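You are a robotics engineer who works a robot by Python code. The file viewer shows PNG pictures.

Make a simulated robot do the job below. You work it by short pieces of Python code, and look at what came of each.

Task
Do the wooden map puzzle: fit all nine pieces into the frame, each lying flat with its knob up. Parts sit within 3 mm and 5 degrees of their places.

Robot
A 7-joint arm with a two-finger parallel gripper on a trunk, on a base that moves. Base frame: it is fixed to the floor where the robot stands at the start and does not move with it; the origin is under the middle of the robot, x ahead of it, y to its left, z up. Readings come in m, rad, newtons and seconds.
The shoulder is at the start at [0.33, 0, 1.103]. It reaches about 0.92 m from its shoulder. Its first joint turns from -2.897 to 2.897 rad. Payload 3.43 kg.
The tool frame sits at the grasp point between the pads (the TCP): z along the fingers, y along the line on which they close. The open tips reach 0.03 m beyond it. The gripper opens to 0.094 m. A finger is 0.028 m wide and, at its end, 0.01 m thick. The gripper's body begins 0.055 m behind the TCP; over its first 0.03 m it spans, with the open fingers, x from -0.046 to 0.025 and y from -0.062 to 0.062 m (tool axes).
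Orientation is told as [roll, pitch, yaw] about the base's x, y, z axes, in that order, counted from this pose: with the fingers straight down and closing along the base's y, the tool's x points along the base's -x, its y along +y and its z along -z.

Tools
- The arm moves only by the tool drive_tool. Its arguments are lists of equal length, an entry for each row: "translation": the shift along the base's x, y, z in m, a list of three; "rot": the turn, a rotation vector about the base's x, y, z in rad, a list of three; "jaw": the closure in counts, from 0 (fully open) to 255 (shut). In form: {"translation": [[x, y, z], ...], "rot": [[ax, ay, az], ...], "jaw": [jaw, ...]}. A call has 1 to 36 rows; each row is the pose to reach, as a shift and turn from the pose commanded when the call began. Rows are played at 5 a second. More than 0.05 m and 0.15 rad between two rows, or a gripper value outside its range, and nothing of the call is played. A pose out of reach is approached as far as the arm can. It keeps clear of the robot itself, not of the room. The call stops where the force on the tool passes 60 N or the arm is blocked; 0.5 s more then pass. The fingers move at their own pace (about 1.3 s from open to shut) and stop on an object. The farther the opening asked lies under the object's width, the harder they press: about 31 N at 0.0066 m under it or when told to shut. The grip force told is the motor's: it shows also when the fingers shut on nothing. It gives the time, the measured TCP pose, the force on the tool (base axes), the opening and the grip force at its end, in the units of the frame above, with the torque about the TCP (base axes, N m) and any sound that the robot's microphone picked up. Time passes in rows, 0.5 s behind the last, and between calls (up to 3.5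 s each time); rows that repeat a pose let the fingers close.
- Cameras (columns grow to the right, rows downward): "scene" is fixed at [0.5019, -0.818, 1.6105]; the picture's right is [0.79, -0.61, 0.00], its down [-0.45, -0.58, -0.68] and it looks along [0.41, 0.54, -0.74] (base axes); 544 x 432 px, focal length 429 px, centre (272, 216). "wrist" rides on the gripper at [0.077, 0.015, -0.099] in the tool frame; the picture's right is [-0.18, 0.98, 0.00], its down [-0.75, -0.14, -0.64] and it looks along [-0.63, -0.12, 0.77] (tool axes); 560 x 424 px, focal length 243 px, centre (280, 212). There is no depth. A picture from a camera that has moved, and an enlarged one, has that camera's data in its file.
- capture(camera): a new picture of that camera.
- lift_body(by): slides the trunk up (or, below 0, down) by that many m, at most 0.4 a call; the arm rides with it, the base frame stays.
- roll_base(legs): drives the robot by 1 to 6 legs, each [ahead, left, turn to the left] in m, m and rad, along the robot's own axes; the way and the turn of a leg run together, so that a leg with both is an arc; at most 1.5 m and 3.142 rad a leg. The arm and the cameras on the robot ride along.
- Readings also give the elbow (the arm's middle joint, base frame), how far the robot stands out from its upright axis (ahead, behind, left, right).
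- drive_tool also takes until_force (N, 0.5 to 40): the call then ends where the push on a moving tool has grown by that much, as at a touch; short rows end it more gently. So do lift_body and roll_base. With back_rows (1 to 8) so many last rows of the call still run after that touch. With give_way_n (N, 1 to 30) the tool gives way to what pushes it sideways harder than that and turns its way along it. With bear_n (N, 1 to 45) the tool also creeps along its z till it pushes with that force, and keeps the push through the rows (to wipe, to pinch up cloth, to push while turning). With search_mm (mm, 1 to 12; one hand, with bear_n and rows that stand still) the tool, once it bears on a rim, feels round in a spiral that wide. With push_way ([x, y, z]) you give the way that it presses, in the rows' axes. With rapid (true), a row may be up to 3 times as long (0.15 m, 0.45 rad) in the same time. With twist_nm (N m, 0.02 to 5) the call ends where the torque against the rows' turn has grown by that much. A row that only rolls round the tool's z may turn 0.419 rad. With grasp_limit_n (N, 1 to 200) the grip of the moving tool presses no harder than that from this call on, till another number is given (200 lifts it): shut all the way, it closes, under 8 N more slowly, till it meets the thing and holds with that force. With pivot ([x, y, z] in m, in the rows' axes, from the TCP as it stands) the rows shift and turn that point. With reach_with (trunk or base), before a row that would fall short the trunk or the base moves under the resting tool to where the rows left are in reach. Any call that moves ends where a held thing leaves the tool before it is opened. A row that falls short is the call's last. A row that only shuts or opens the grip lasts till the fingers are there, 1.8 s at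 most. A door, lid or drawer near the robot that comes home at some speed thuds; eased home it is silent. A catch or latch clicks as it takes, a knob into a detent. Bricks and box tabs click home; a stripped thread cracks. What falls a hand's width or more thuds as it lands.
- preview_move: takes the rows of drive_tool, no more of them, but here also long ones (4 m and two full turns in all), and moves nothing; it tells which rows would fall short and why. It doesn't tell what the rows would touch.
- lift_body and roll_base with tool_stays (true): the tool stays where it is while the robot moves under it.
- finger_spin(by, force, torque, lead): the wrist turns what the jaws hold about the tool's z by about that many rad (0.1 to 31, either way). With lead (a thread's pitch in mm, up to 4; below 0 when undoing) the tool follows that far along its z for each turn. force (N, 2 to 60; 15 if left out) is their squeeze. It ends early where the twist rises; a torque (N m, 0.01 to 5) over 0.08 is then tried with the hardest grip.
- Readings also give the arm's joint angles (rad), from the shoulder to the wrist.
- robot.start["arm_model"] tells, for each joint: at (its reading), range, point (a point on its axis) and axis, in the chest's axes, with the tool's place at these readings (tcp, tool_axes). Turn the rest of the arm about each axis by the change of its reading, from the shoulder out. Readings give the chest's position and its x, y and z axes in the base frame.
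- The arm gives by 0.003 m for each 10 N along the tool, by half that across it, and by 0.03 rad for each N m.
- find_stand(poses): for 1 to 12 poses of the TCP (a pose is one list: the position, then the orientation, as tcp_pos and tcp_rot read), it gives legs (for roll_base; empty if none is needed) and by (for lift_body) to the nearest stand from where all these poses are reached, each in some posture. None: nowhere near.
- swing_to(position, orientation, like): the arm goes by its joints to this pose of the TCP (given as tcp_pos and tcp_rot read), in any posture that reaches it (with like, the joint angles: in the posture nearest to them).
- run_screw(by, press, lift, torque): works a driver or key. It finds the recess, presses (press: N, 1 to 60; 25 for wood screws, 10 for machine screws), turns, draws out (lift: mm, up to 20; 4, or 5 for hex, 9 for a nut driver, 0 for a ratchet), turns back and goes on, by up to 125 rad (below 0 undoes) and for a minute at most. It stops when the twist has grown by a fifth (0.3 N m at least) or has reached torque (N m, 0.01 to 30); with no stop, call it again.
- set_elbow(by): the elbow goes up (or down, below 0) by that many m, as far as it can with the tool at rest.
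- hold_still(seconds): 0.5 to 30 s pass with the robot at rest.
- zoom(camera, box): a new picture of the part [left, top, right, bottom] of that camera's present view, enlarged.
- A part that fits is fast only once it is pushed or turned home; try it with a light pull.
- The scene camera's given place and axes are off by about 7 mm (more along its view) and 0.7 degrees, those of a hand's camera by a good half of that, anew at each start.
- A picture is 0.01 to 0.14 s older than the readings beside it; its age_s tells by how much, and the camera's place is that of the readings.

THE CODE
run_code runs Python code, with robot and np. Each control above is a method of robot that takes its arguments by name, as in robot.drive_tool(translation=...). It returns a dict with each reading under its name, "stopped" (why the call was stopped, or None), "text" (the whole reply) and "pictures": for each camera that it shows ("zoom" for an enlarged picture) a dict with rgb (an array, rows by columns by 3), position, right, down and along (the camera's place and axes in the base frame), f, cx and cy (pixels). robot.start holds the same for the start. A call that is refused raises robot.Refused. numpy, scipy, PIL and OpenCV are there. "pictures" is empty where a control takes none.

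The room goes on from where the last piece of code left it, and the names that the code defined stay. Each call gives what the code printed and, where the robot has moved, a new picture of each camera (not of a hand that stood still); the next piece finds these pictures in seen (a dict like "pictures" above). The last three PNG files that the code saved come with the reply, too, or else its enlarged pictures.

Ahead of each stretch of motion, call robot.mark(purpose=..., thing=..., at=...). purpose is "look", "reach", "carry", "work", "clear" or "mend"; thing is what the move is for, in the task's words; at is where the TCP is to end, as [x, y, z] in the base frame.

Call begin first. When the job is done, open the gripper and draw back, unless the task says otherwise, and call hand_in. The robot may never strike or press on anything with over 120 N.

Request:
begin()

```text
The code runs in /workdir/runs/start0.
time_s: 0.0
tcp_pos: [0.4129, -0.357, 1.1053]
tcp_rot: [-0.001, -0.002, -0.001]
contact_force: [0.3, -0.1, -0.9]
moment: [0.0, 0.02, -0.03]
width: 0.094
grip_force: 0.1
joint angles: [2.396, 1.937, -1.267, 1.902, -1.122, 1.717, 2.74]
elbow: [0.102, -0.2612, 1.2477]
trunk travel left (down, up): [-0.298, 0.312]
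robot x, y, heading: [-0.0007, 0.0009, 0.002]
stands out: [0.547, 0.45, 0.29, 0.464]
chest position: [0.3305, -0.0011, 1.1016]
chest axes: [[1.0, 0.0, -0.0001], [0.0, 1.0, 0.0001], [0.0001, -0.0001, 1.0]]
at 0 s; pictures: scene, wrist
```

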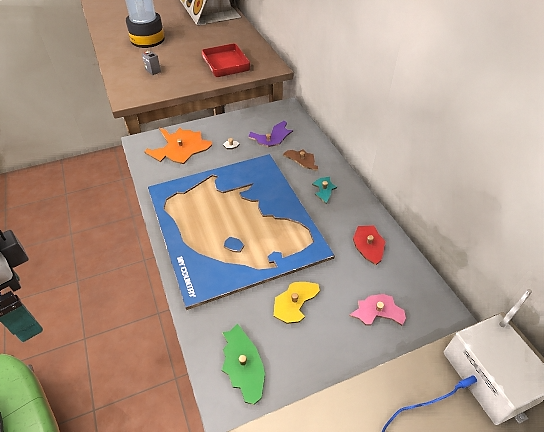

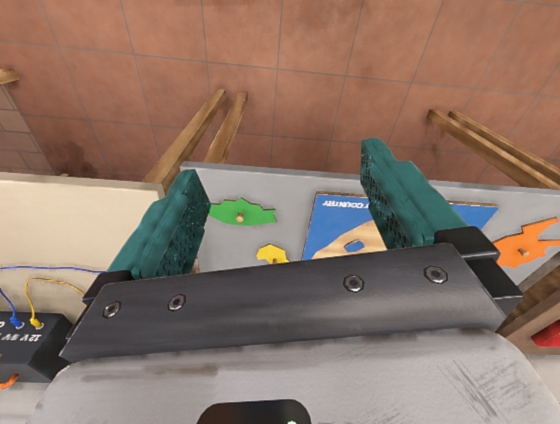

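```python
import json
from PIL import Image
s=robot.start
print({k:(v if k not in('pictures',) else None) for k,v in s.items()})
for k,p in s['pictures'].items():
    print(k,{a:b for a,b in p.items() if a!='rgb'})
z=robot.zoom(camera='scene',box=[130,100,430,420])
p=z['pictures']['zoom']
print(z['text'],p['rgb'].shape,{a:b for a,b in p.items() if a!='rgb'})
```

```text
{'stopped': None, 'text': 'time_s: 0.0\ntcp_pos: [0.4129, -0.357, 1.1053]\ntcp_rot: [-0.001, -0.002, -0.001]\ncontact_force: [0.3, -0.1, -0.9]\nmoment: [0.0, 0.02, -0.03]\nwidth: 0.094\ngrip_force: 0.1\njoint angles: [2.396, 1.937, -1.267, 1.902, -1.122, 1.717, 2.74]\nelbow: [0.102, -0.2612, 1.2477]\ntrunk travel left (down, up): [-0.298, 0.312]\nrobot x, y, heading: [-0.0007, 0.0009, 0.002]\nstands out: [0.547, 0.45, 0.29, 0.464]\nchest position: [0.3305, -0.0011, 1.1016]\nchest axes: [[1.0, 0.0, -0.0001], [0.0, 1.0, 0.0001], [0.0001, -0.0001, 1.0]]', 'time_s': 0.0, 'tcp_pos': [0.4129, -0.357, 1.1053], 'tcp_rot': [-0.001, -0.002, -0.001], 'contact_force': [0.3, -0.1, -0.9], 'moment': [0.0, 0.02, -0.03], 'width': 0.094, 'grip_force': 0.1, 'joint angles': [2.396, 1.937, -1.267, 1.902, -1.122, 1.717, 2.74], 'elbow': [0.102, -0.2612, 1.2477], 'trunk travel left (down, up)': [-0.298, 0.312], 'robot x, y, heading': [-0.0007, 0.0009, 0.002], 'stands out': [0.547, 0.45, 0.29, 0.464], 'chest position': [0.3305, -0.0011, 1.1016], 'chest axes': [[1.0, 0.0, -0.0001], [0.0, 1.0, 0.0001], [0.0001, -0.0001, 1.0]], 'pictures': None, 'arm_model': {'at': [2.39564, 1.93732, -1.26624, 1.90258, -1.12207, 1.7174, 2.73964], 'range': [[-2.86234, 2.86234], [-1.15192, 2.16421], [-2.56563, 2.56563], [0.03491, 2.56563], [-2.86234, 2.86234], [-2.00713, 2.00713], [-3.00197, 3.00197]], 'point': [[-0.0001, 0.0001, 0.1002], [-0.0001, 0.0001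, 0.0002], [-0.0764, -0.0704, 0.0401], [-0.2272, -0.2585, 0.1437], [-0.1469, -0.3294, 0.1754], [0.082, -0.3566, 0.2085], [0.0821, -0.3567, 0.1385]], 'axis': [[0.0001, -0.0001, -1.0], [-0.6786, 0.7345, -0.0001], [-0.6857, -0.6335, 0.3583], [0.0475, 0.4523, 0.8906], [0.91, -0.3872, 0.1481], [0.3917, 0.9201, -0.001], [0.0014, -0.0017, -1.0]], 'slides': [False, False, False, False, False, False, False], 'tcp': [0.0823, -0.3569, 0.0035], 'tool_axes': [[-1.0, 0.0005, -0.0014], [0.0005, 1.0, -0.0017], [0.0014, -0.0017, -1.0]]}}
scene {'position': array([ 0.5019, -0.818 ,  1.6105]), 'right': array([ 0.7922, -0.6103,  0.    ]), 'down': array([-0.4492, -0.5831, -0.677 ]), 'along': array([ 0.4131,  0.5363, -0.736 ]), 'f': 428.7, 'cx': 272.0, 'cy': 216.0, 'age_s': 0.036}
wrist {'position': array([ 0.3347, -0.3433,  1.2048]), 'right': array([ 0.1855,  0.9826, -0.0013]), 'down': array([ 0.7526, -0.1412,  0.6431]), 'along': array([ 0.6318, -0.1203, -0.7657]), 'f': 243.1, 'cx': 280.0, 'cy': 212.0, 'age_s': 0.014}
1.35 times; it has an f, cx and cy of its own (432, 544, 3) {'position': array([ 0.5019, -0.818 ,  1.6105]), 'right': array([ 0.7922, -0.6103,  0.    ]), 'down': array([-0.4492, -0.5831, -0.677 ]), 'along': array([ 0.4131,  0.5363, -0.736 ]), 'f': 578.7, 'cx': 261.2, 'cy': 156.6, 'age_s': 0.036}
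at 0 s; pictures: 002_zoom.png
```

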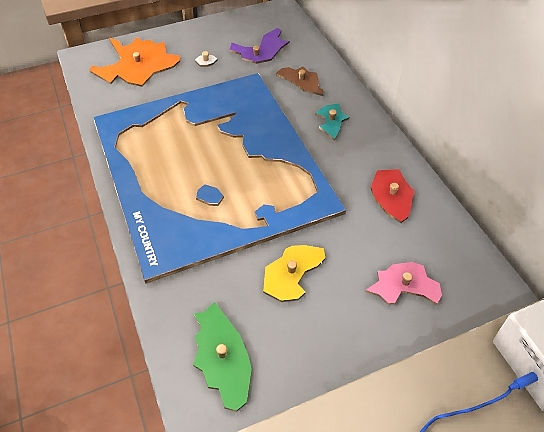

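```python
import cv2, pickle
def mosaic(cam, x0,y0,x1,y1, S=6):
    base=robot.capture(camera=cam)['pictures'][cam]
    H,W=base['rgb'].shape[:2]
    bw,bh=W/S,H/S
    ow,oh=int((x1-x0)*S),int((y1-y0)*S)
    acc=np.zeros((oh,ow,3),np.float32); wt=np.zeros((oh,ow),np.float32)
    nx=int(np.ceil((x1-x0-bw)/(bw*0.85)))+1; ny=int(np.ceil((y1-y0-bh)/(bh*0.85)))+1
    F=base['f']*S; CX=(base['cx']-x0)*S; CY=(base['cy']-y0)*S
    for l in np.linspace(x0,x1-bw,nx):
        for t in np.linspace(y0,y1-bh,ny):
            p=robot.zoom(camera=cam,box=[float(l),float(t),float(l+bw),float(t+bh)])['pictures']['zoom']
            k=F/p['f']
            # continuous coords: pixel centre = idx+0.5
            M=np.array([[k,0,CX-k*p['cx']+0.5*k-0.5],[0,k,CY-k*p['cy']+0.5*k-0.5]])
            h,w=p['rgb'].shape[:2]
            ww=np.minimum.outer(np.minimum(np.arange(h)+1,h-np.arange(h)),np.minimum(np.arange(w)+1,w-np.arange(w))).astype(np.float32)
            ww=np.minimum(ww,30)
            acc+=cv2.warpAffine(p['rgb'].astype(np.float32)*ww[...,None],M,(ow,oh)); wt+=cv2.warpAffine(ww,M,(ow,oh))
    out=dict(base); out['rgb']=(acc/np.maximum(wt,1e-6)[...,None]).clip(0,255).astype(np.uint8); out['f']=F; out['cx']=CX; out['cy']=CY
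    print(p['f'],p['cx'],p['cy'],l,t,nx,ny)
    return out
SM=mosaic('scene',110,90,440,432)
Image.fromarray(SM['rgb']).save('sm.png')
print(SM['rgb'].shape)
import os; print(os.getcwd())
```

```text
2571.2 -463.6 -863.5 349.3333333333333 360.0 5 6
(2052, 1980, 3)
/workdir/runs/start0
at 0 s; pictures: none, as the robot has not moved
```

View /workdir/runs/start0/sm.png

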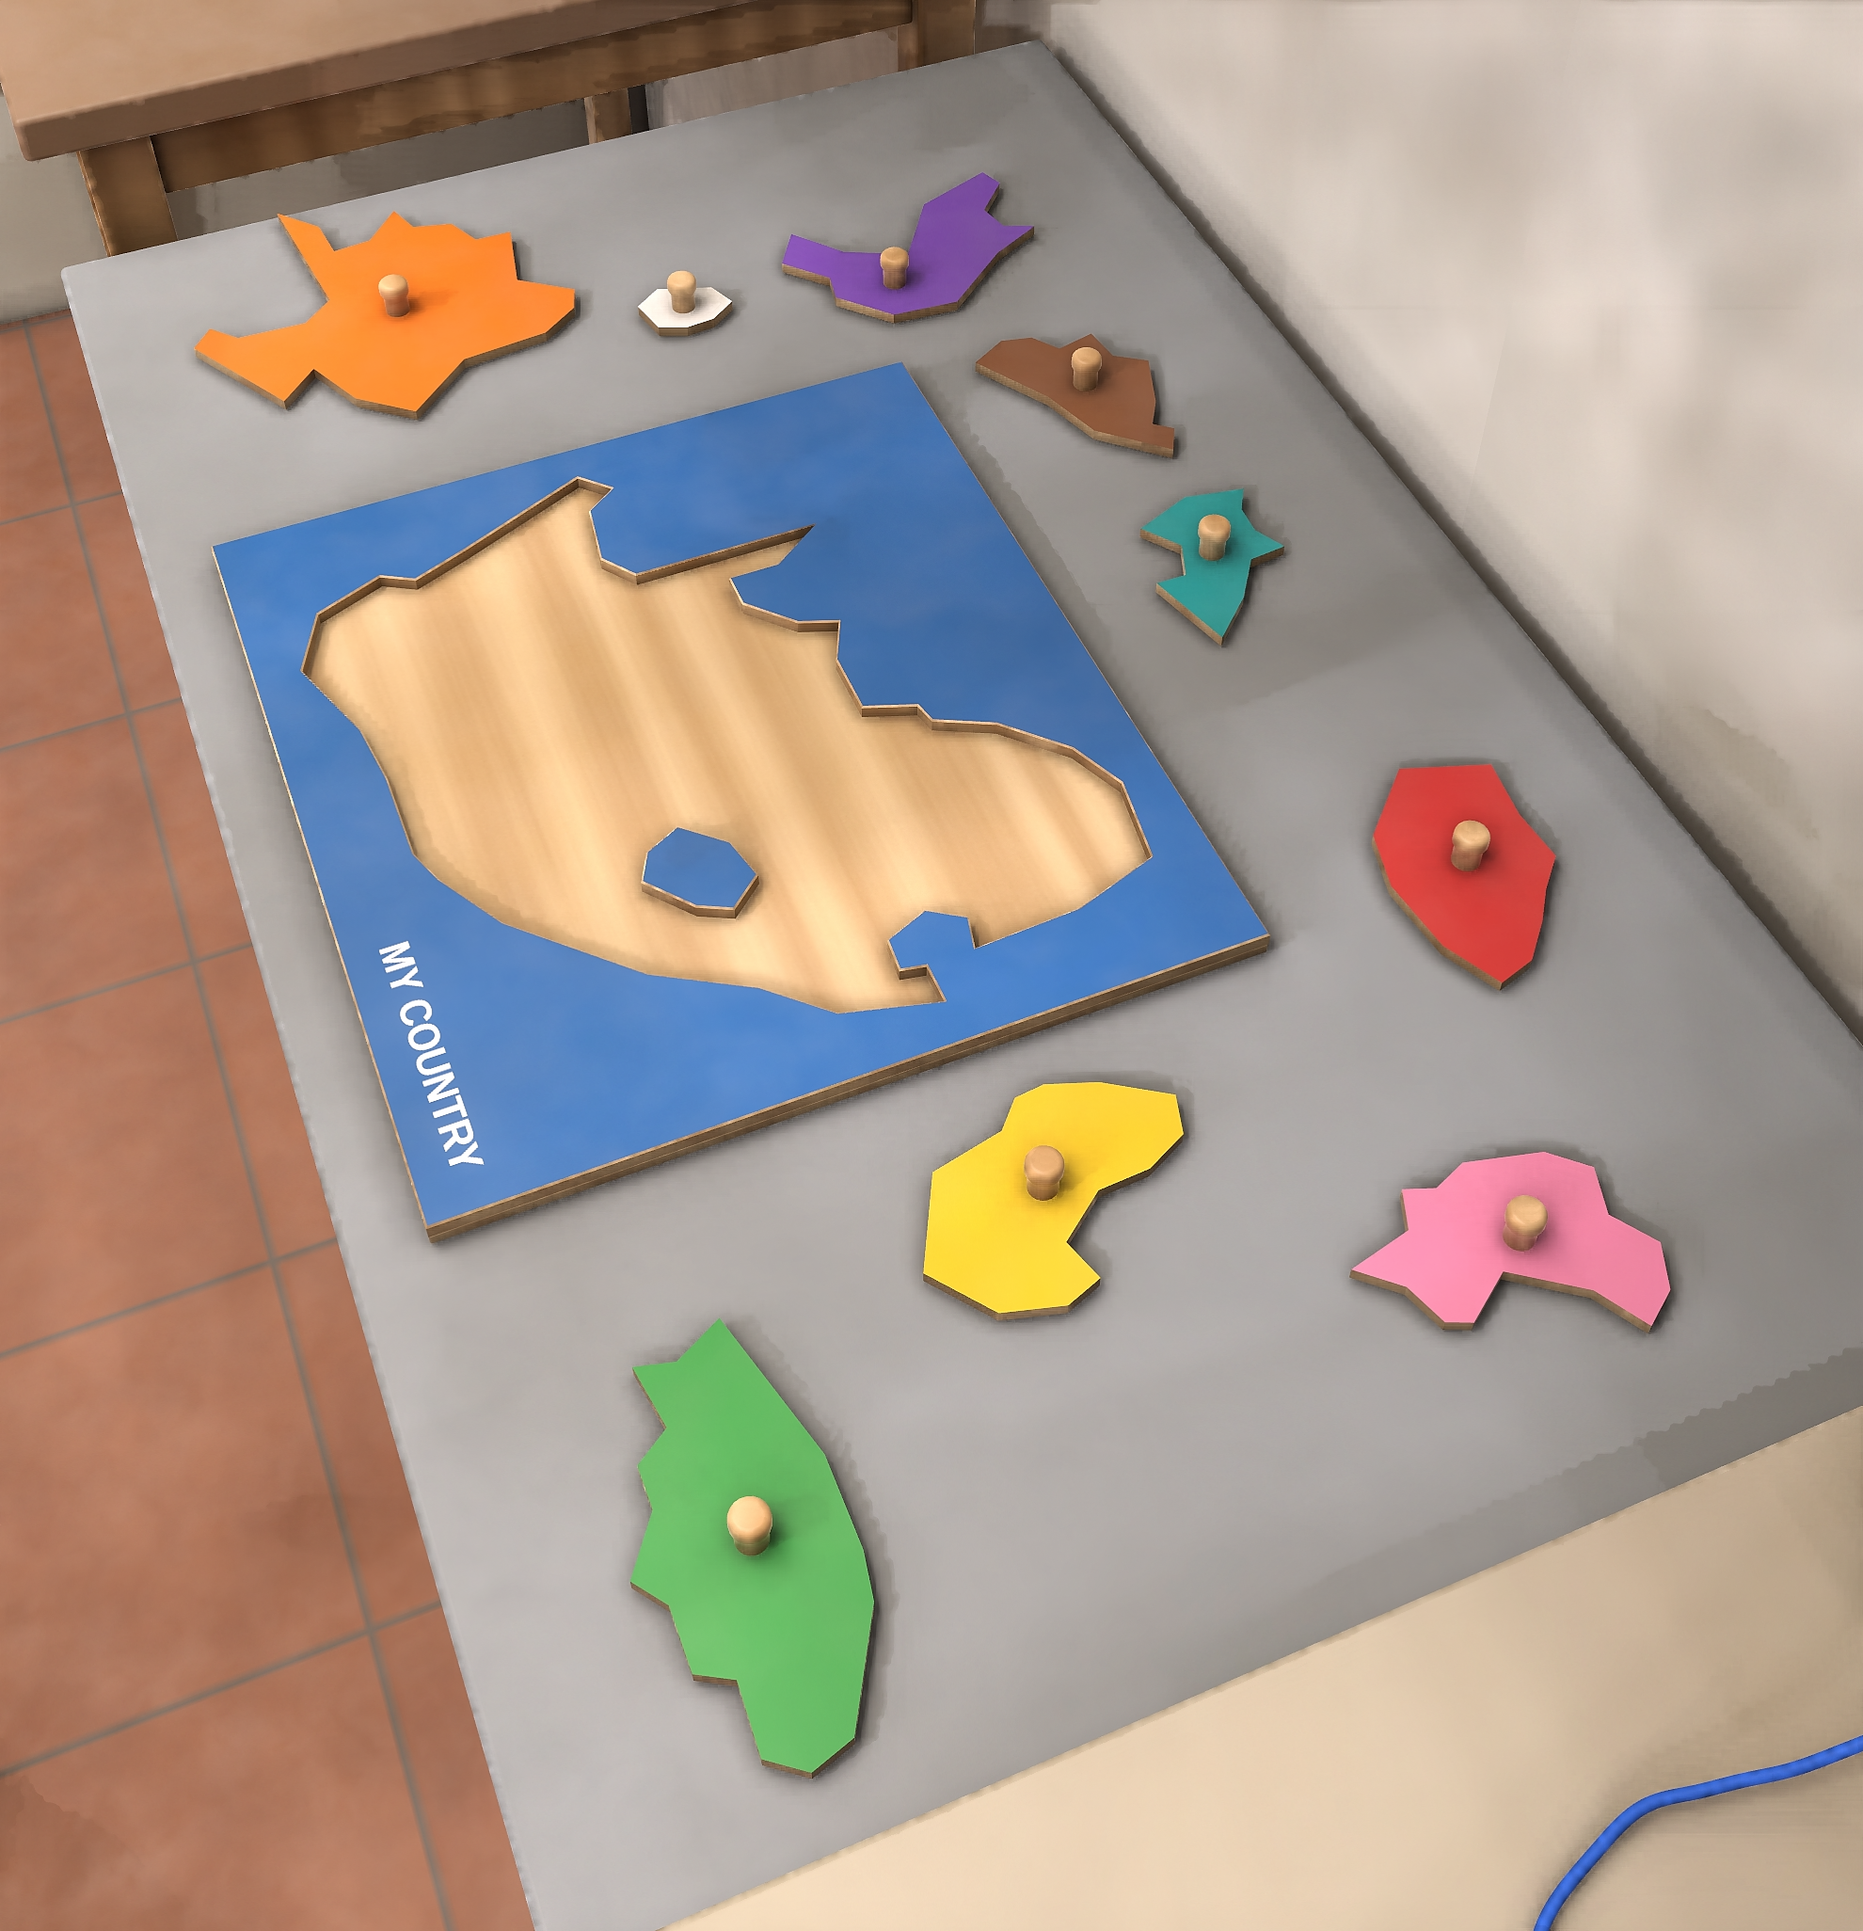

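```python
WM0=mosaic('wrist',170,150,560,290)
WM0['tcp']=(np.array(s['tcp_pos']),np.array(s['tcp_rot']))
Image.fromarray(WM0['rgb']).save('wm0.png')
```

```text
1458.2 -1119.2 -43.8 466.6666666666667 219.33333333333331 5 3
at 0 s; pictures: none, as the robot has not moved
```

View /workdir/runs/start0/wm0.png

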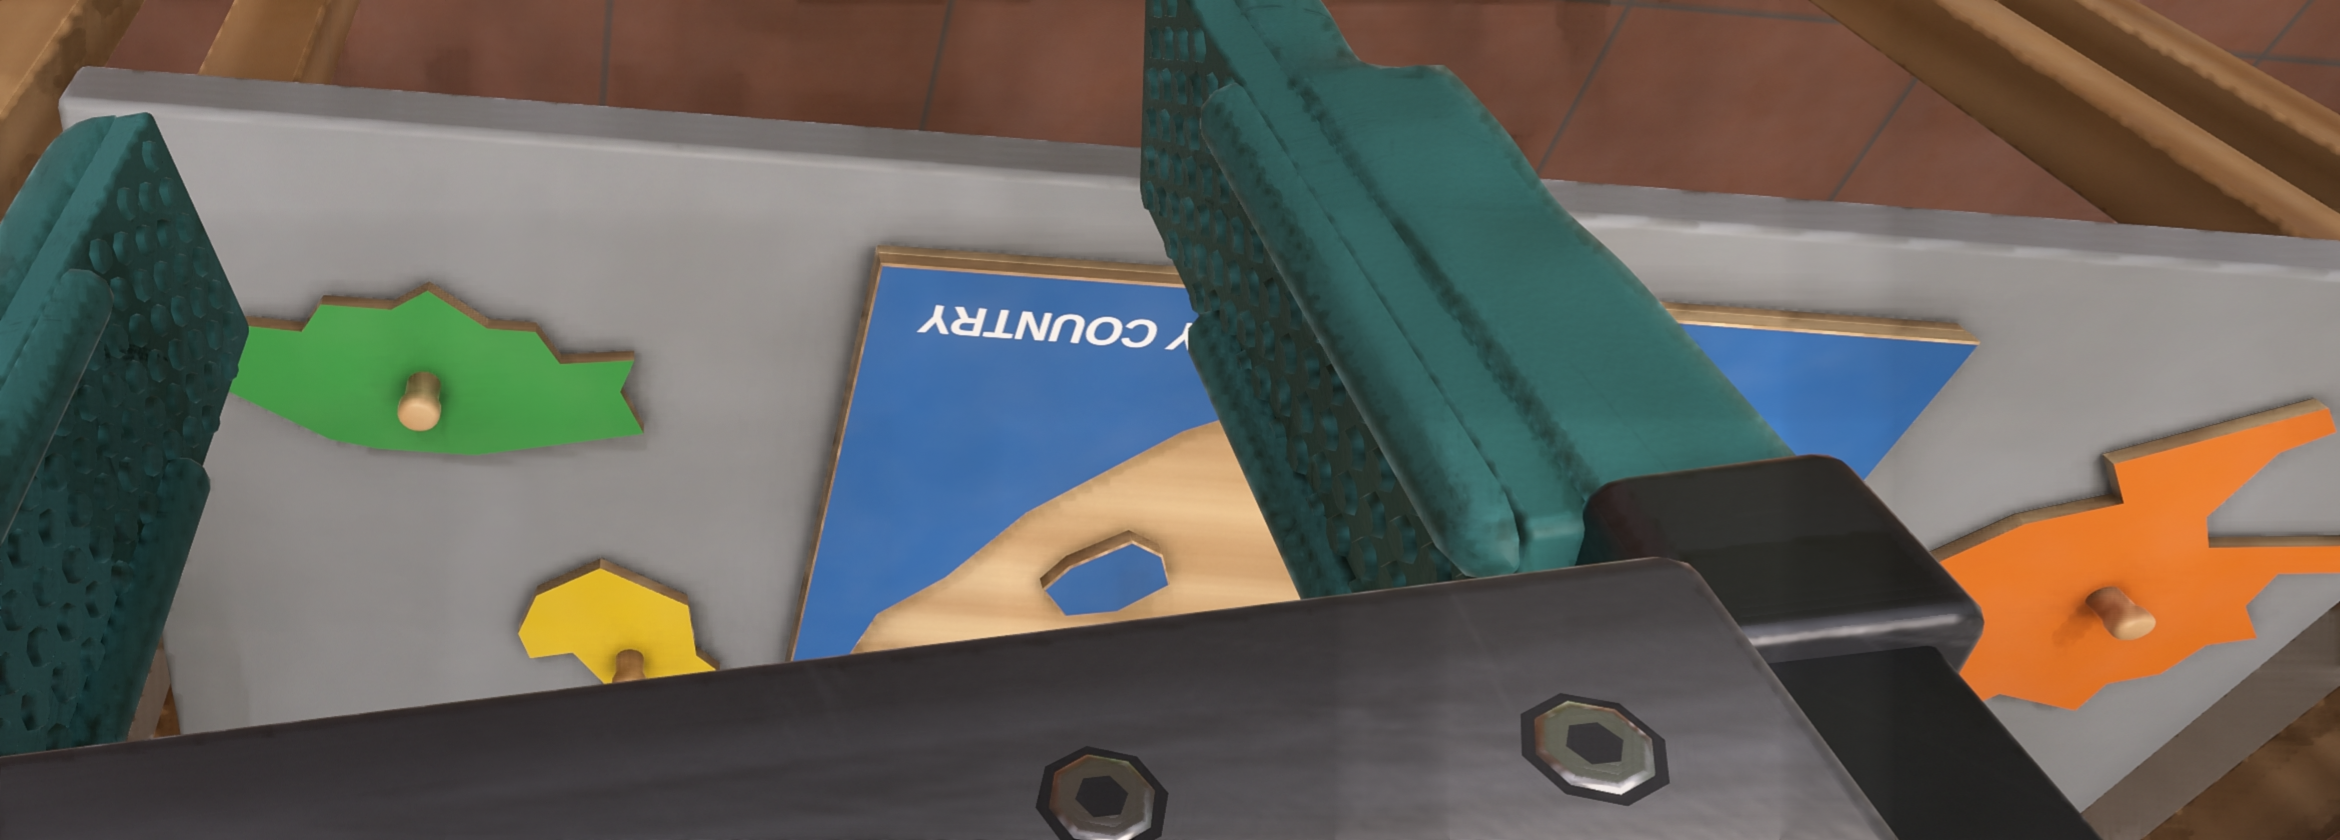

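```python
def ray(p,uv):
    uv=np.atleast_2d(np.array(uv,float))
    d=np.outer((uv[:,0]-p['cx'])/p['f'],p['right'])+np.outer((uv[:,1]-p['cy'])/p['f'],p['down'])+np.array(p['along'])
    return d/np.linalg.norm(d,axis=1,keepdims=True)
def onz(p,uv,z):
    d=ray(p,uv); t=(z-p['position'][2])/d[:,2]
    return p['position']+d*t[:,None]
def proj(p,X):
    X=np.atleast_2d(X)-p['position']
    w=X@p['along']
    return np.stack([p['cx']+p['f']*(X@p['right'])/w,p['cy']+p['f']*(X@p['down'])/w],1)
def tri(obs):
    A=np.zeros((3,3));b=np.zeros(3)
    for p,uv in obs:
        d=ray(p,uv)[0]; M=np.eye(3)-np.outer(d,d); A+=M; b+=M@p['position']
    X=np.linalg.solve(A,b)
    return X,[np.linalg.norm(np.cross(X-p['position'],ray(p,uv)[0])) for p,uv in obs]
k=1980/1891
np.set_printoptions(precision=4,suppress=True,linewidth=160)
for n,a,b in [('frameSE',(433,1246),(882,266)),('frameSW',(216,555),(1979,344)),('green tip',(730,1339),(643,432)),('green v',(640,1606),(428,291)),('yel',(937,1293),(601,568)),('orange',(289,407),(2115,464)),('gknob',(761,1540),(419,413)),('oknob',(399,288),(2135,624))]:
    print(n,tri([(SM,np.array(a)*k),(WM0,b)]))
```

```text
frameSE (array([ 0.647 , -0.3213,  0.7891]), [np.float64(0.0027015812969265612), np.float64(0.002701581296926752)])
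frameSW (array([0.7549, 0.0714, 0.7907]), [np.float64(0.003540854522503945), np.float64(0.00354085452250393)])
green tip (array([ 0.715 , -0.4199,  0.7833]), [np.float64(0.003445582954044307), np.float64(0.003445582954044361)])
green v (array([ 0.6333, -0.4836,  0.7824]), [np.float64(0.003121688939041708), np.float64(0.0031216889390416717)])
yel (array([ 0.7872, -0.4524,  0.7847]), [np.float64(0.0033728223705732046), np.float64(0.0033728223705731114)])
orange (array([0.8365, 0.1533, 0.7862]), [np.float64(0.004048537205893898), np.float64(0.004048537205893889)])
gknob (array([ 0.6757, -0.4971,  0.7998]), [np.float64(0.0036204004038570266), np.float64(0.003620400403856942)])
oknob (array([0.9219, 0.1848, 0.8026]), [np.float64(0.0046479477726598965), np.float64(0.004647947772659575)])
at 0 s; pictures: none, as the robot has not moved
```

```python
def rect(p,z,xr,yr,res=0.0005):
    xs=np.arange(xr[1],xr[0],-res); ys=np.arange(yr[1],yr[0],-res)
    X,Y=np.meshgrid(xs,ys,indexing='ij')
    P=np.stack([X.ravel(),Y.ravel(),np.full(X.size,z)],1)
    uv=proj(p,P).reshape(*X.shape,2).astype(np.float32)-0.5
    bad=(((P-p['position'])@p['along'])<0.01).reshape(X.shape); uv[bad]=-10
    return cv2.remap(p['rgb'],uv[...,0],uv[...,1],cv2.INTER_LINEAR)
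R=rect(SM,0.784,(0.52,1.3),(-0.7,0.35),0.0006)
Image.fromarray(R).save('rect.png')
```

```text
at 0 s; pictures: rect.png
```

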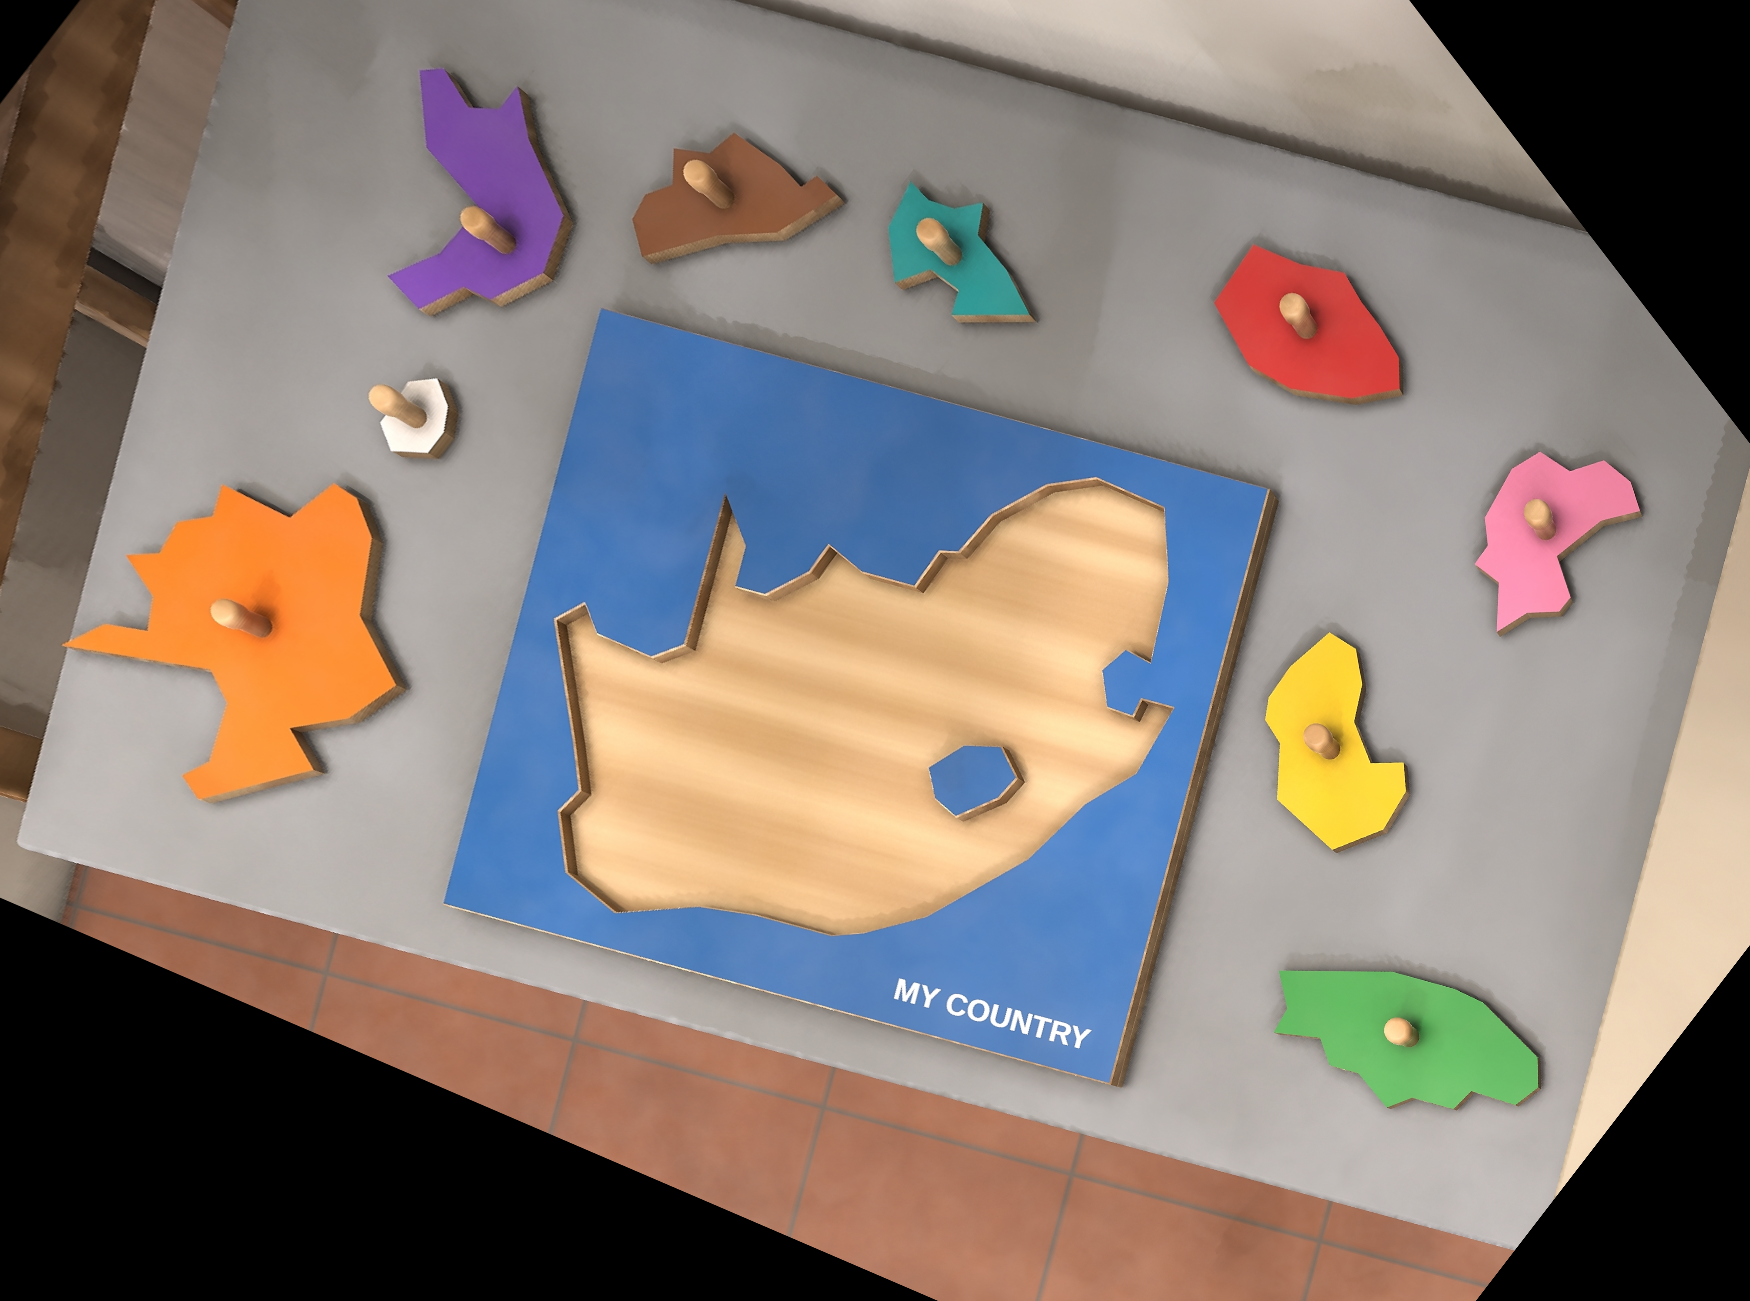

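```python
V0=dict(
orange=[(282,217),(324,229),(340,254),(378,244),(401,214),(419,229),(457,227),(486,241),(519,236),(525,283),(583,294),(584,309),(553,337),(471,366),(423,418),(361,404),(318,374),(289,407),(198,354),(213,334),(243,342),(311,327),(333,305)],
white=[(648,311),(660,294),(724,291),(743,306),(727,324),(697,333),(667,332)],
purple=[(803,238),(858,255),(922,258),(938,208),(998,175),(1014,184),(1000,214),(1020,229),(1049,230),(1013,257),(972,306),(908,320),(849,302),(843,283),(794,268)],
brown=[(990,369),(1016,346),(1046,343),(1078,351),(1107,339),(1129,360),(1166,365),(1173,405),(1170,430),(1192,434),(1191,456),(1112,438),(1063,405)],
teal=[(1158,538),(1199,507),(1223,500),(1261,497),(1260,514),(1274,538),(1303,554),(1270,567),(1262,606),(1240,648),(1174,593),(1203,583),(1199,554)],
red=[(1421,780),(1515,776),(1543,827),(1579,868),(1569,922),(1555,974),(1523,998),(1466,961),(1409,897),(1394,849)],
yellow=[(1059,1101),(1116,1098),(1194,1111),(1201,1151),(1167,1186),(1115,1209),(1083,1261),(1117,1297),(1085,1325),(1014,1333),(937,1293),(947,1189),(1017,1148),(1030,1114)],
pink=[(1423,1207),(1458,1206),(1485,1180),(1567,1169),(1618,1185),(1633,1232),(1686,1261),(1696,1309),(1676,1347),(1618,1310),(1526,1291),(1496,1343),(1466,1342),(1428,1307),(1371,1289),(1429,1249)],
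green=[(730,1339),(837,1475),(877,1574),(887,1626),(867,1764),(824,1799),(773,1786),(748,1705),(704,1699),(679,1629),(640,1606),(662,1531),(648,1489),(676,1448),(643,1388),(688,1382)],
hole=[(587,484),(623,495),(599,519),(611,568),(647,583),(827,533),(797,570),(742,587),(754,612),(811,631),(852,630),(850,668),(876,716),(932,715),(947,730),(1012,734),(1089,758),(1140,794),(1169,870),(1094,923),(990,962),(984,931),(939,924),(902,954),(913,985),(941,981),(960,1016),(851,1028),(771,1003),(657,989),(510,937),(446,894),(420,868),(391,789),(364,739),(305,681),(321,623),(385,584),(422,588)],
les=[(688,840),(741,855),(769,887),(746,923),(707,919),(652,894),(657,864)],
outer=[(216,555),(916,367),(1288,948),(433,1246)])
V0={n:(np.array(v,float)+0.3)*k for n,v in V0.items()}
from scipy.ndimage import map_coordinates, gaussian_filter1d
def area(P): return 0.5*np.sum(P[:,0]*np.roll(P[:,1],-1)-np.roll(P[:,0],-1)*P[:,1])
def samp(img,uv):
    uv=np.asarray(uv,np.float32)
    sh=uv.shape[:-1]; u=uv.reshape(-1,2)
    return np.stack([map_coordinates(img[...,c],[u[:,1]-0.5,u[:,0]-0.5],order=1,output=np.float32,mode='nearest') for c in range(3)],-1).reshape(*sh,3)
def edge_pts(img,a,b,nout,R=5,margin=3,step=1.5):
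    L=np.linalg.norm(b-a); t=(b-a)/L
    ss=np.arange(margin,L-margin+1e-6,step)
    if len(ss)<2: return np.zeros((0,2))
    o=np.arange(-R-2,R+3.01,0.25)
    uv=a+ss[:,None,None]*t+o[None,:,None]*nout
    c=samp(img,uv)
    cin=c[:,:8].mean(1,keepdims=True)
    d=np.linalg.norm(c-cin,axis=2)
    out=[]
    for i in range(len(ss)):
        idx=np.where(d[i]>22)[0]
        if not len(idx) or idx[0]<6: continue
        j=idx[0]; top=d[i,j:j+7].max()
        jj=max(j-4,0)+np.argmax(d[i,max(j-4,0):]>=top/2)
        f=(top/2-d[i,jj-1])/max(d[i,jj]-d[i,jj-1],1e-6)
        out.append(a+ss[i]*t+(o[jj-1]+0.25*np.clip(f,0,1))*nout)
    return np.array(out).reshape(-1,2)
def fitline(P,a,b):
    t=(b-a)/np.linalg.norm(b-a); n=np.array([t[1],-t[0]]); m=(a+b)/2
    if len(P)<3: return m,t,9
    s_=(P-m)@t; d=(P-m)@n
    co=np.array([0,np.median(d)])
    for sc in (2,1.5,1,0.7,0.5,0.5,0.5):
        r=d-(co[0]*s_+co[1]); w=1/(1+(r/sc)**2)
        co=np.linalg.lstsq(np.stack([s_,np.ones_like(s_)],1)*w[:,None],d*w,rcond=None)[0]
    tt=t+co[0]*n
    return m+co[1]*n,tt/np.linalg.norm(tt),np.percentile(np.abs(r),80)
def refine(img,P,inside=True,R=4):
    sg=np.sign(area(P))*(1 if inside else -1); N=len(P); L=[]
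    for i in range(N):
        a,b=P[i],P[(i+1)%N]; t=(b-a)/np.linalg.norm(b-a); n=sg*np.array([t[1],-t[0]])
        L.append(fitline(edge_pts(img,a,b,n,R),a,b))
    Q=[]
    for i in range(N):
        A=np.eye(2)*0.002;bb=0.002*P[i]
        for m,t,_ in (L[i-1],L[i]):
            M=np.eye(2)-np.outer(t,t);A=A+M;bb=bb+M@m
        Q.append(np.linalg.solve(A,bb))
    return np.array(Q),np.array([l[2] for l in L])
V1={}
for n,P in V0.items():
    Q,e=refine(SM['rgb'],P,n!='hole'); Q,e=refine(SM['rgb'],Q,n!='hole',3)
    V1[n]=Q; print(n,np.round(np.linalg.norm(Q-P,axis=1),1),np.round(e,1))
def crop_over(img,polys,box,sc,lab=True):
    x0,y0,x1,y1=[int(v) for v in box]
    x0=max(x0,0);y0=max(y0,0)
    im=cv2.resize(img[y0:y1,x0:x1],None,fx=sc,fy=sc,interpolation=cv2.INTER_CUBIC).copy()
    for P in polys:
        q=(P-[x0,y0])*sc-0.5
        for i,v in enumerate(q):
            cv2.circle(im,tuple(int(round(a*16)) for a in v),24,(0,0,0),-1,cv2.LINE_AA,4)
            if lab: cv2.putText(im,str(i),(int(v[0])+4,int(v[1])-4),0,0.4,(0,0,255),1)
    return im
ims=[]
for n in ['white','purple','brown','teal','red','yellow']:
    P=V1[n]; c=(P.max(0)+P.min(0))/2
    ims.append(crop_over(SM['rgb'],[P],[c[0]-150,c[1]-135,c[0]+150,c[1]+135],2.5))
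Image.fromarray(np.vstack([np.hstack(ims[i:i+2]) for i in (0,2,4)])).save('a.png')
```

```text
orange [0.4 1.7 1.7 3.  1.6 1.6 0.8 4.3 1.8 1.1 0.8 3.7 0.6 1.8 1.6 0.  0.1 1.  1.4 0.2 2.3 1.5 2. ] [0.1 0.1 0.1 0.  0.  0.1 0.  0.1 0.2 0.2 0.1 0.  0.1 0.1 0.2 0.1 0.1 0.1 0.  0.  0.1 0.  0.2]
white [1.  4.  2.9 0.6 3.3 1.  1.1] [0.2 2.6 0.1 0.1 0.2 0.  0.1]
purple [0.4 1.4 0.7 0.9 1.2 1.8 2.1 1.8 1.3 1.  1.  1.3 0.9 1.8 1.3] [0.2 2.7 0.5 0.1 0.3 0.1 0.1 0.2 0.1 0.1 0.1 0.2 0.1 0.2 0.2]
brown [1.4 0.3 1.  4.1 0.8 0.9 1.  2.  0.2 0.4 0.4 2.  2.7] [0.1 0.1 0.1 0.1 0.1 0.2 0.2 0.1 0.1 0.2 0.2 0.1 0.2]
teal [2.1 4.5 1.7 1.1 2.6 0.7 0.4 0.4 0.7 1.8 1.4 0.7 1.1] [0.1 0.1 0.2 0.2 0.1 0.1 0.1 0.2 0.1 0.1 0.1 0.1 0.1]
red [ 0.8  2.1  1.5  0.7 19.3  0.4  1.9  2.5  3.8  1.4] [0.1 0.  0.1 0.9 0.2 0.  0.1 0.1 0.1 0.1]
yellow [0.7 0.3 1.2 0.6 0.5 1.5 1.4 0.5 1.1 0.9 1.  0.8 0.5 0.5] [0.3 0.2 0.2 0.1 0.1 0.2 0.1 0.1 0.2 0.1 0.2 0.3 0.2 0.2]
pink [0.7 0.7 0.8 0.5 0.9 0.6 1.  0.7 1.5 1.1 1.  0.9 0.6 1.1 0.9 1. ] [0.1 0.1 0.2 0.2 0.1 0.2 0.1 0.1 0.1 0.2 0.1 0.1 0.  0.2 0.1 0.1]
green [1.6 0.6 1.8 1.  0.7 0.5 0.9 0.1 1.3 0.3 1.4 1.1 2.3 1.1 1.6 1.4] [0.1 0.2 0.2 0.3 0.1 0.2 0.2 0.2 0.3 0.1 0.1 0.2 0.2 0.2 0.1 0.1]
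hole [1.9 1.2 1.2 2.2 2.6 3.5 7.8 0.5 1.1 2.1 1.7 0.4 0.5 1.1 1.1 1.5 0.4 0.9 2.1 2.4 2.7 3.  0.5 0.5 3.  3.6 1.9 1.5 1.1 0.4 1.  1.9 2.5 1.  2.  1.2 1.3 1.1 1.6] [0.2 0.1 0.2 0.2 0.1 0.2 0.2 0.1 0.1 0.2 0.2 0.2 0.2 0.1 0.2 0.1 0.1 0.1 0.1 0.2 0.1 0.2 0.2 0.2 0.1 0.1 0.1 0.1 0.1 0.1 0.1 0.1 0.1 0.1 0.1 0.1 0.1 0.2 0.3]
les [0.4 1.4 2.4 3.5 1.1 0.7 1. ] [0.1 0.1 0.1 0.2 0.1 0.2 0.1]
outer [1.  1.9 2.3 3. ] [0.1 0.1 0.1 0.2]
at 0 s; pictures: none, as the robot has not moved
```

View /workdir/runs/start0/a.png

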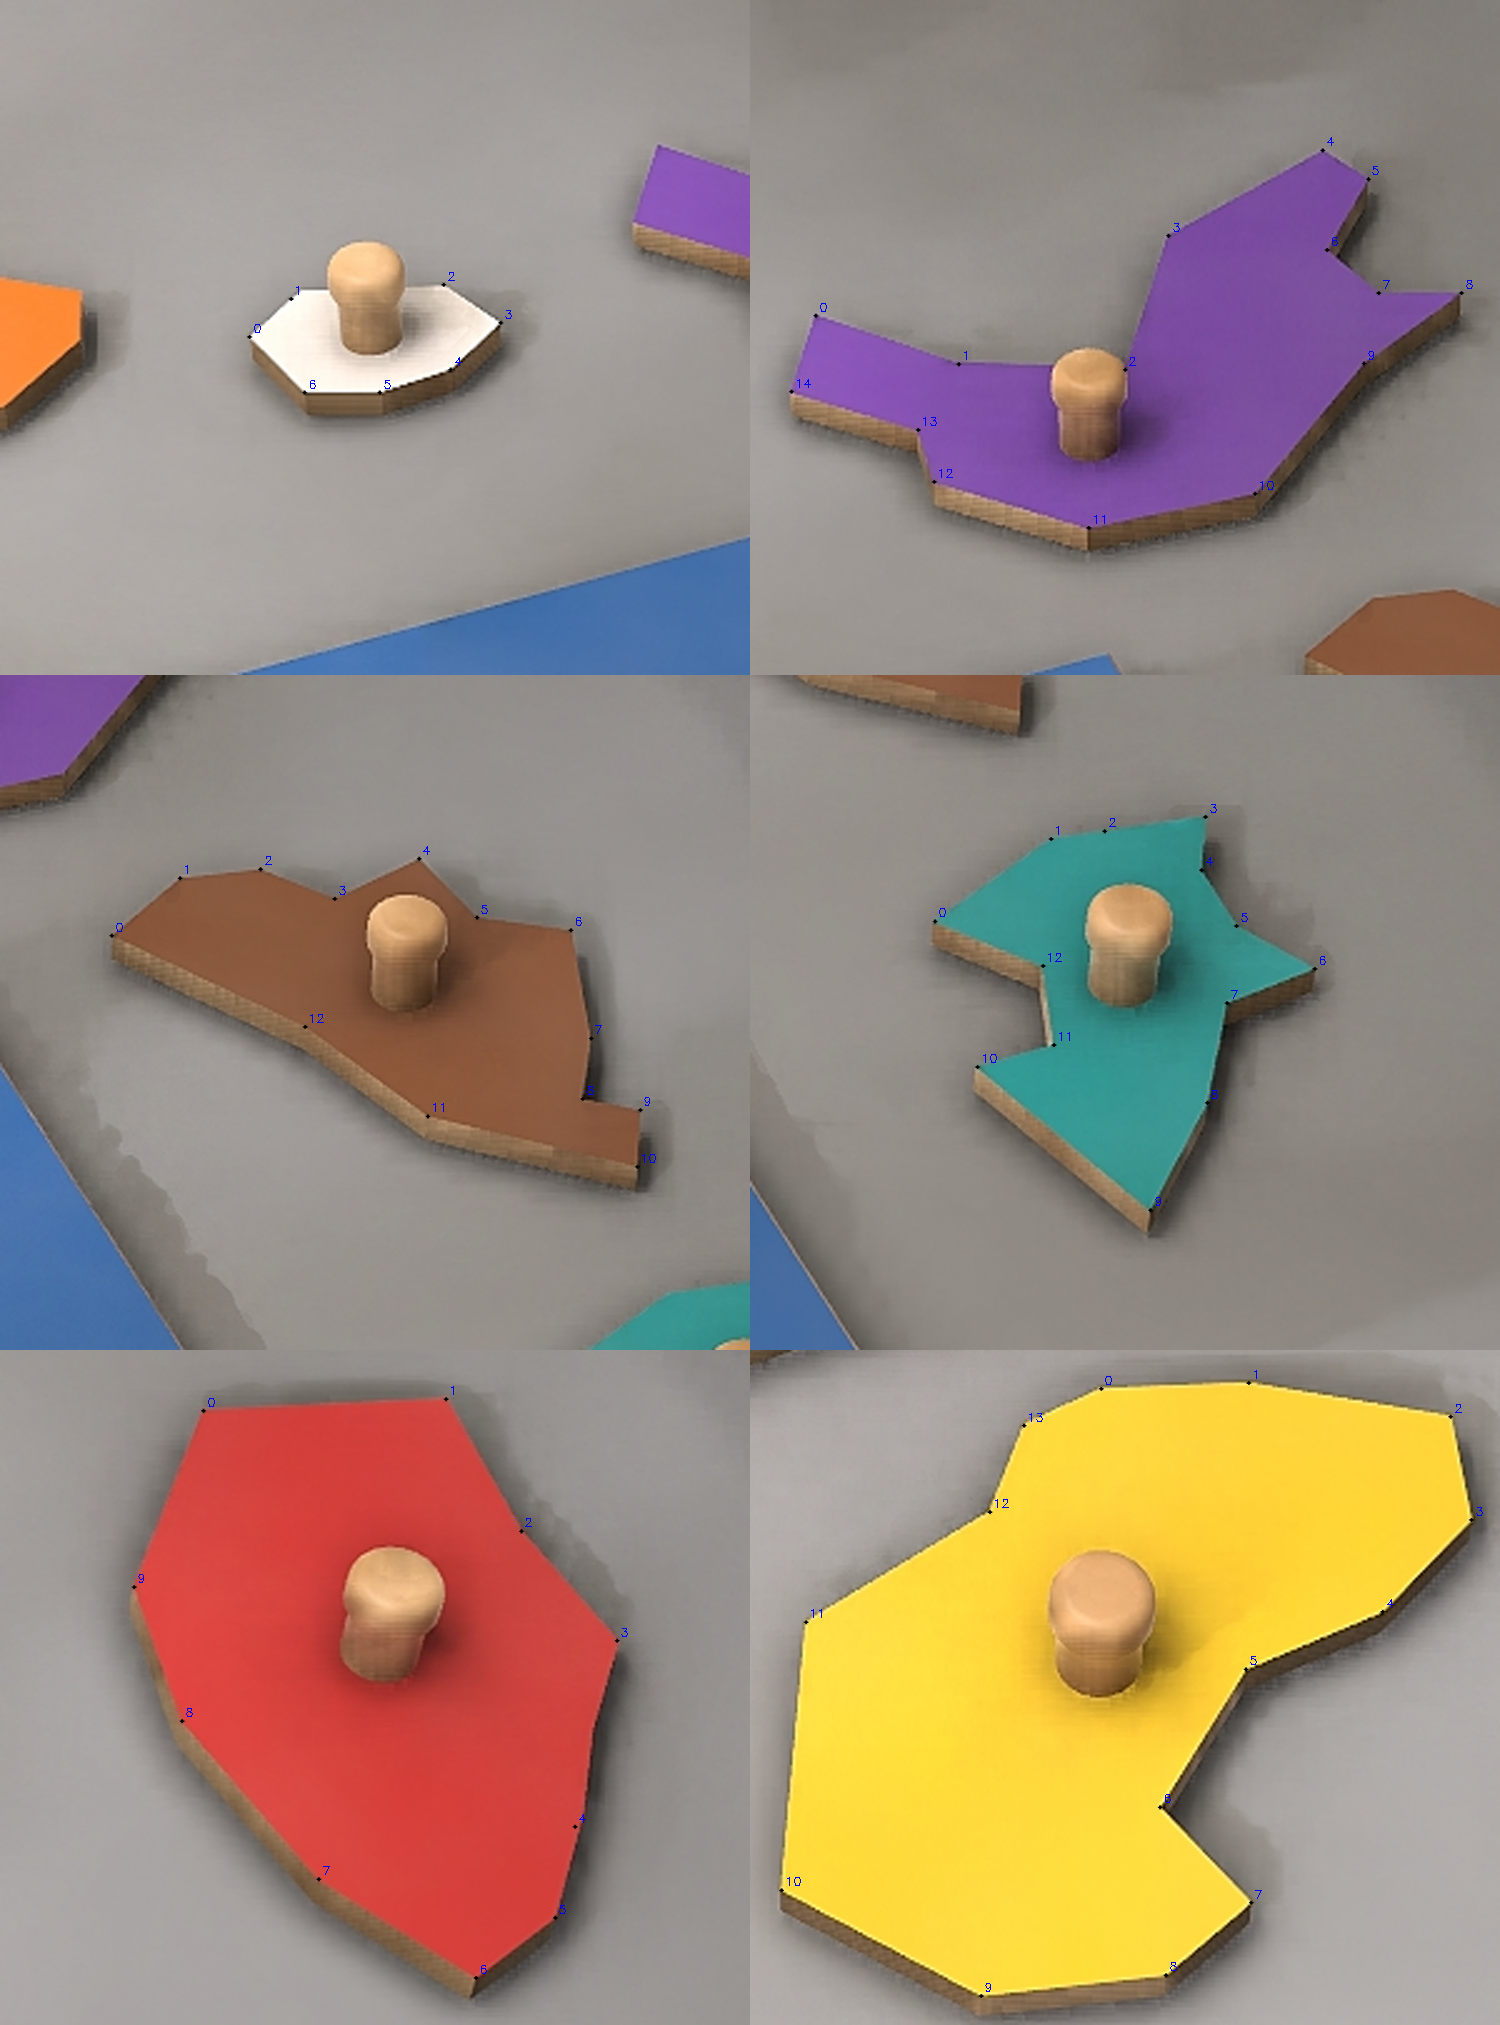

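```python
def tile2px(n,uv,off):
    P=V1[n]; c=(P.max(0)+P.min(0))/2
    return np.array([int(c[0]-150),int(c[1]-135)])+(np.array(uv,float)+0.5-off)/2.5
r=V1['red']; r=np.vstack([r[:4],tile2px('red',[(595,1728),(585,1803)],(0,1350)),r[5:]])
r,e=refine(SM['rgb'],r); r,e=refine(SM['rgb'],r,True,3); print(e)
w=V1['white'].copy(); w[1]=tile2px('white',(301,290),(0,0)); w=np.vstack([w[:2],tile2px('white',[(375,290)],(0,0)),w[2:]])
pu=V1['purple'].copy(); pu[2]=tile2px('purple',(1126,368),(750,0))
V1['red']=r;V1['white']=w;V1['purple']=pu
def bb(P,m=20): return [*(P.min(0)-m),*(P.max(0)+m)]
a=crop_over(SM['rgb'],[V1['hole'],V1['les']],bb(V1['hole']),2)
Image.fromarray(a).save('a.png')
ims=[]
for n in ['orange','pink','green']:
    P=V1[n]; c=(P.max(0)+P.min(0))/2
    hw=dict(orange=215,pink=180,green=140)[n]
    ims.append(crop_over(SM['rgb'],[P],[c[0]-hw,int(c[1])-255,c[0]+hw,int(c[1])+255],1.8))
Image.fromarray(np.hstack(ims)).save('b.png')
```

```text
[0.0856 0.0721 0.0689 0.1101 0.1585 0.1303 0.0426 0.0778 0.0897 0.0939 0.0715]
at 0 s; pictures: a.png, b.png
```

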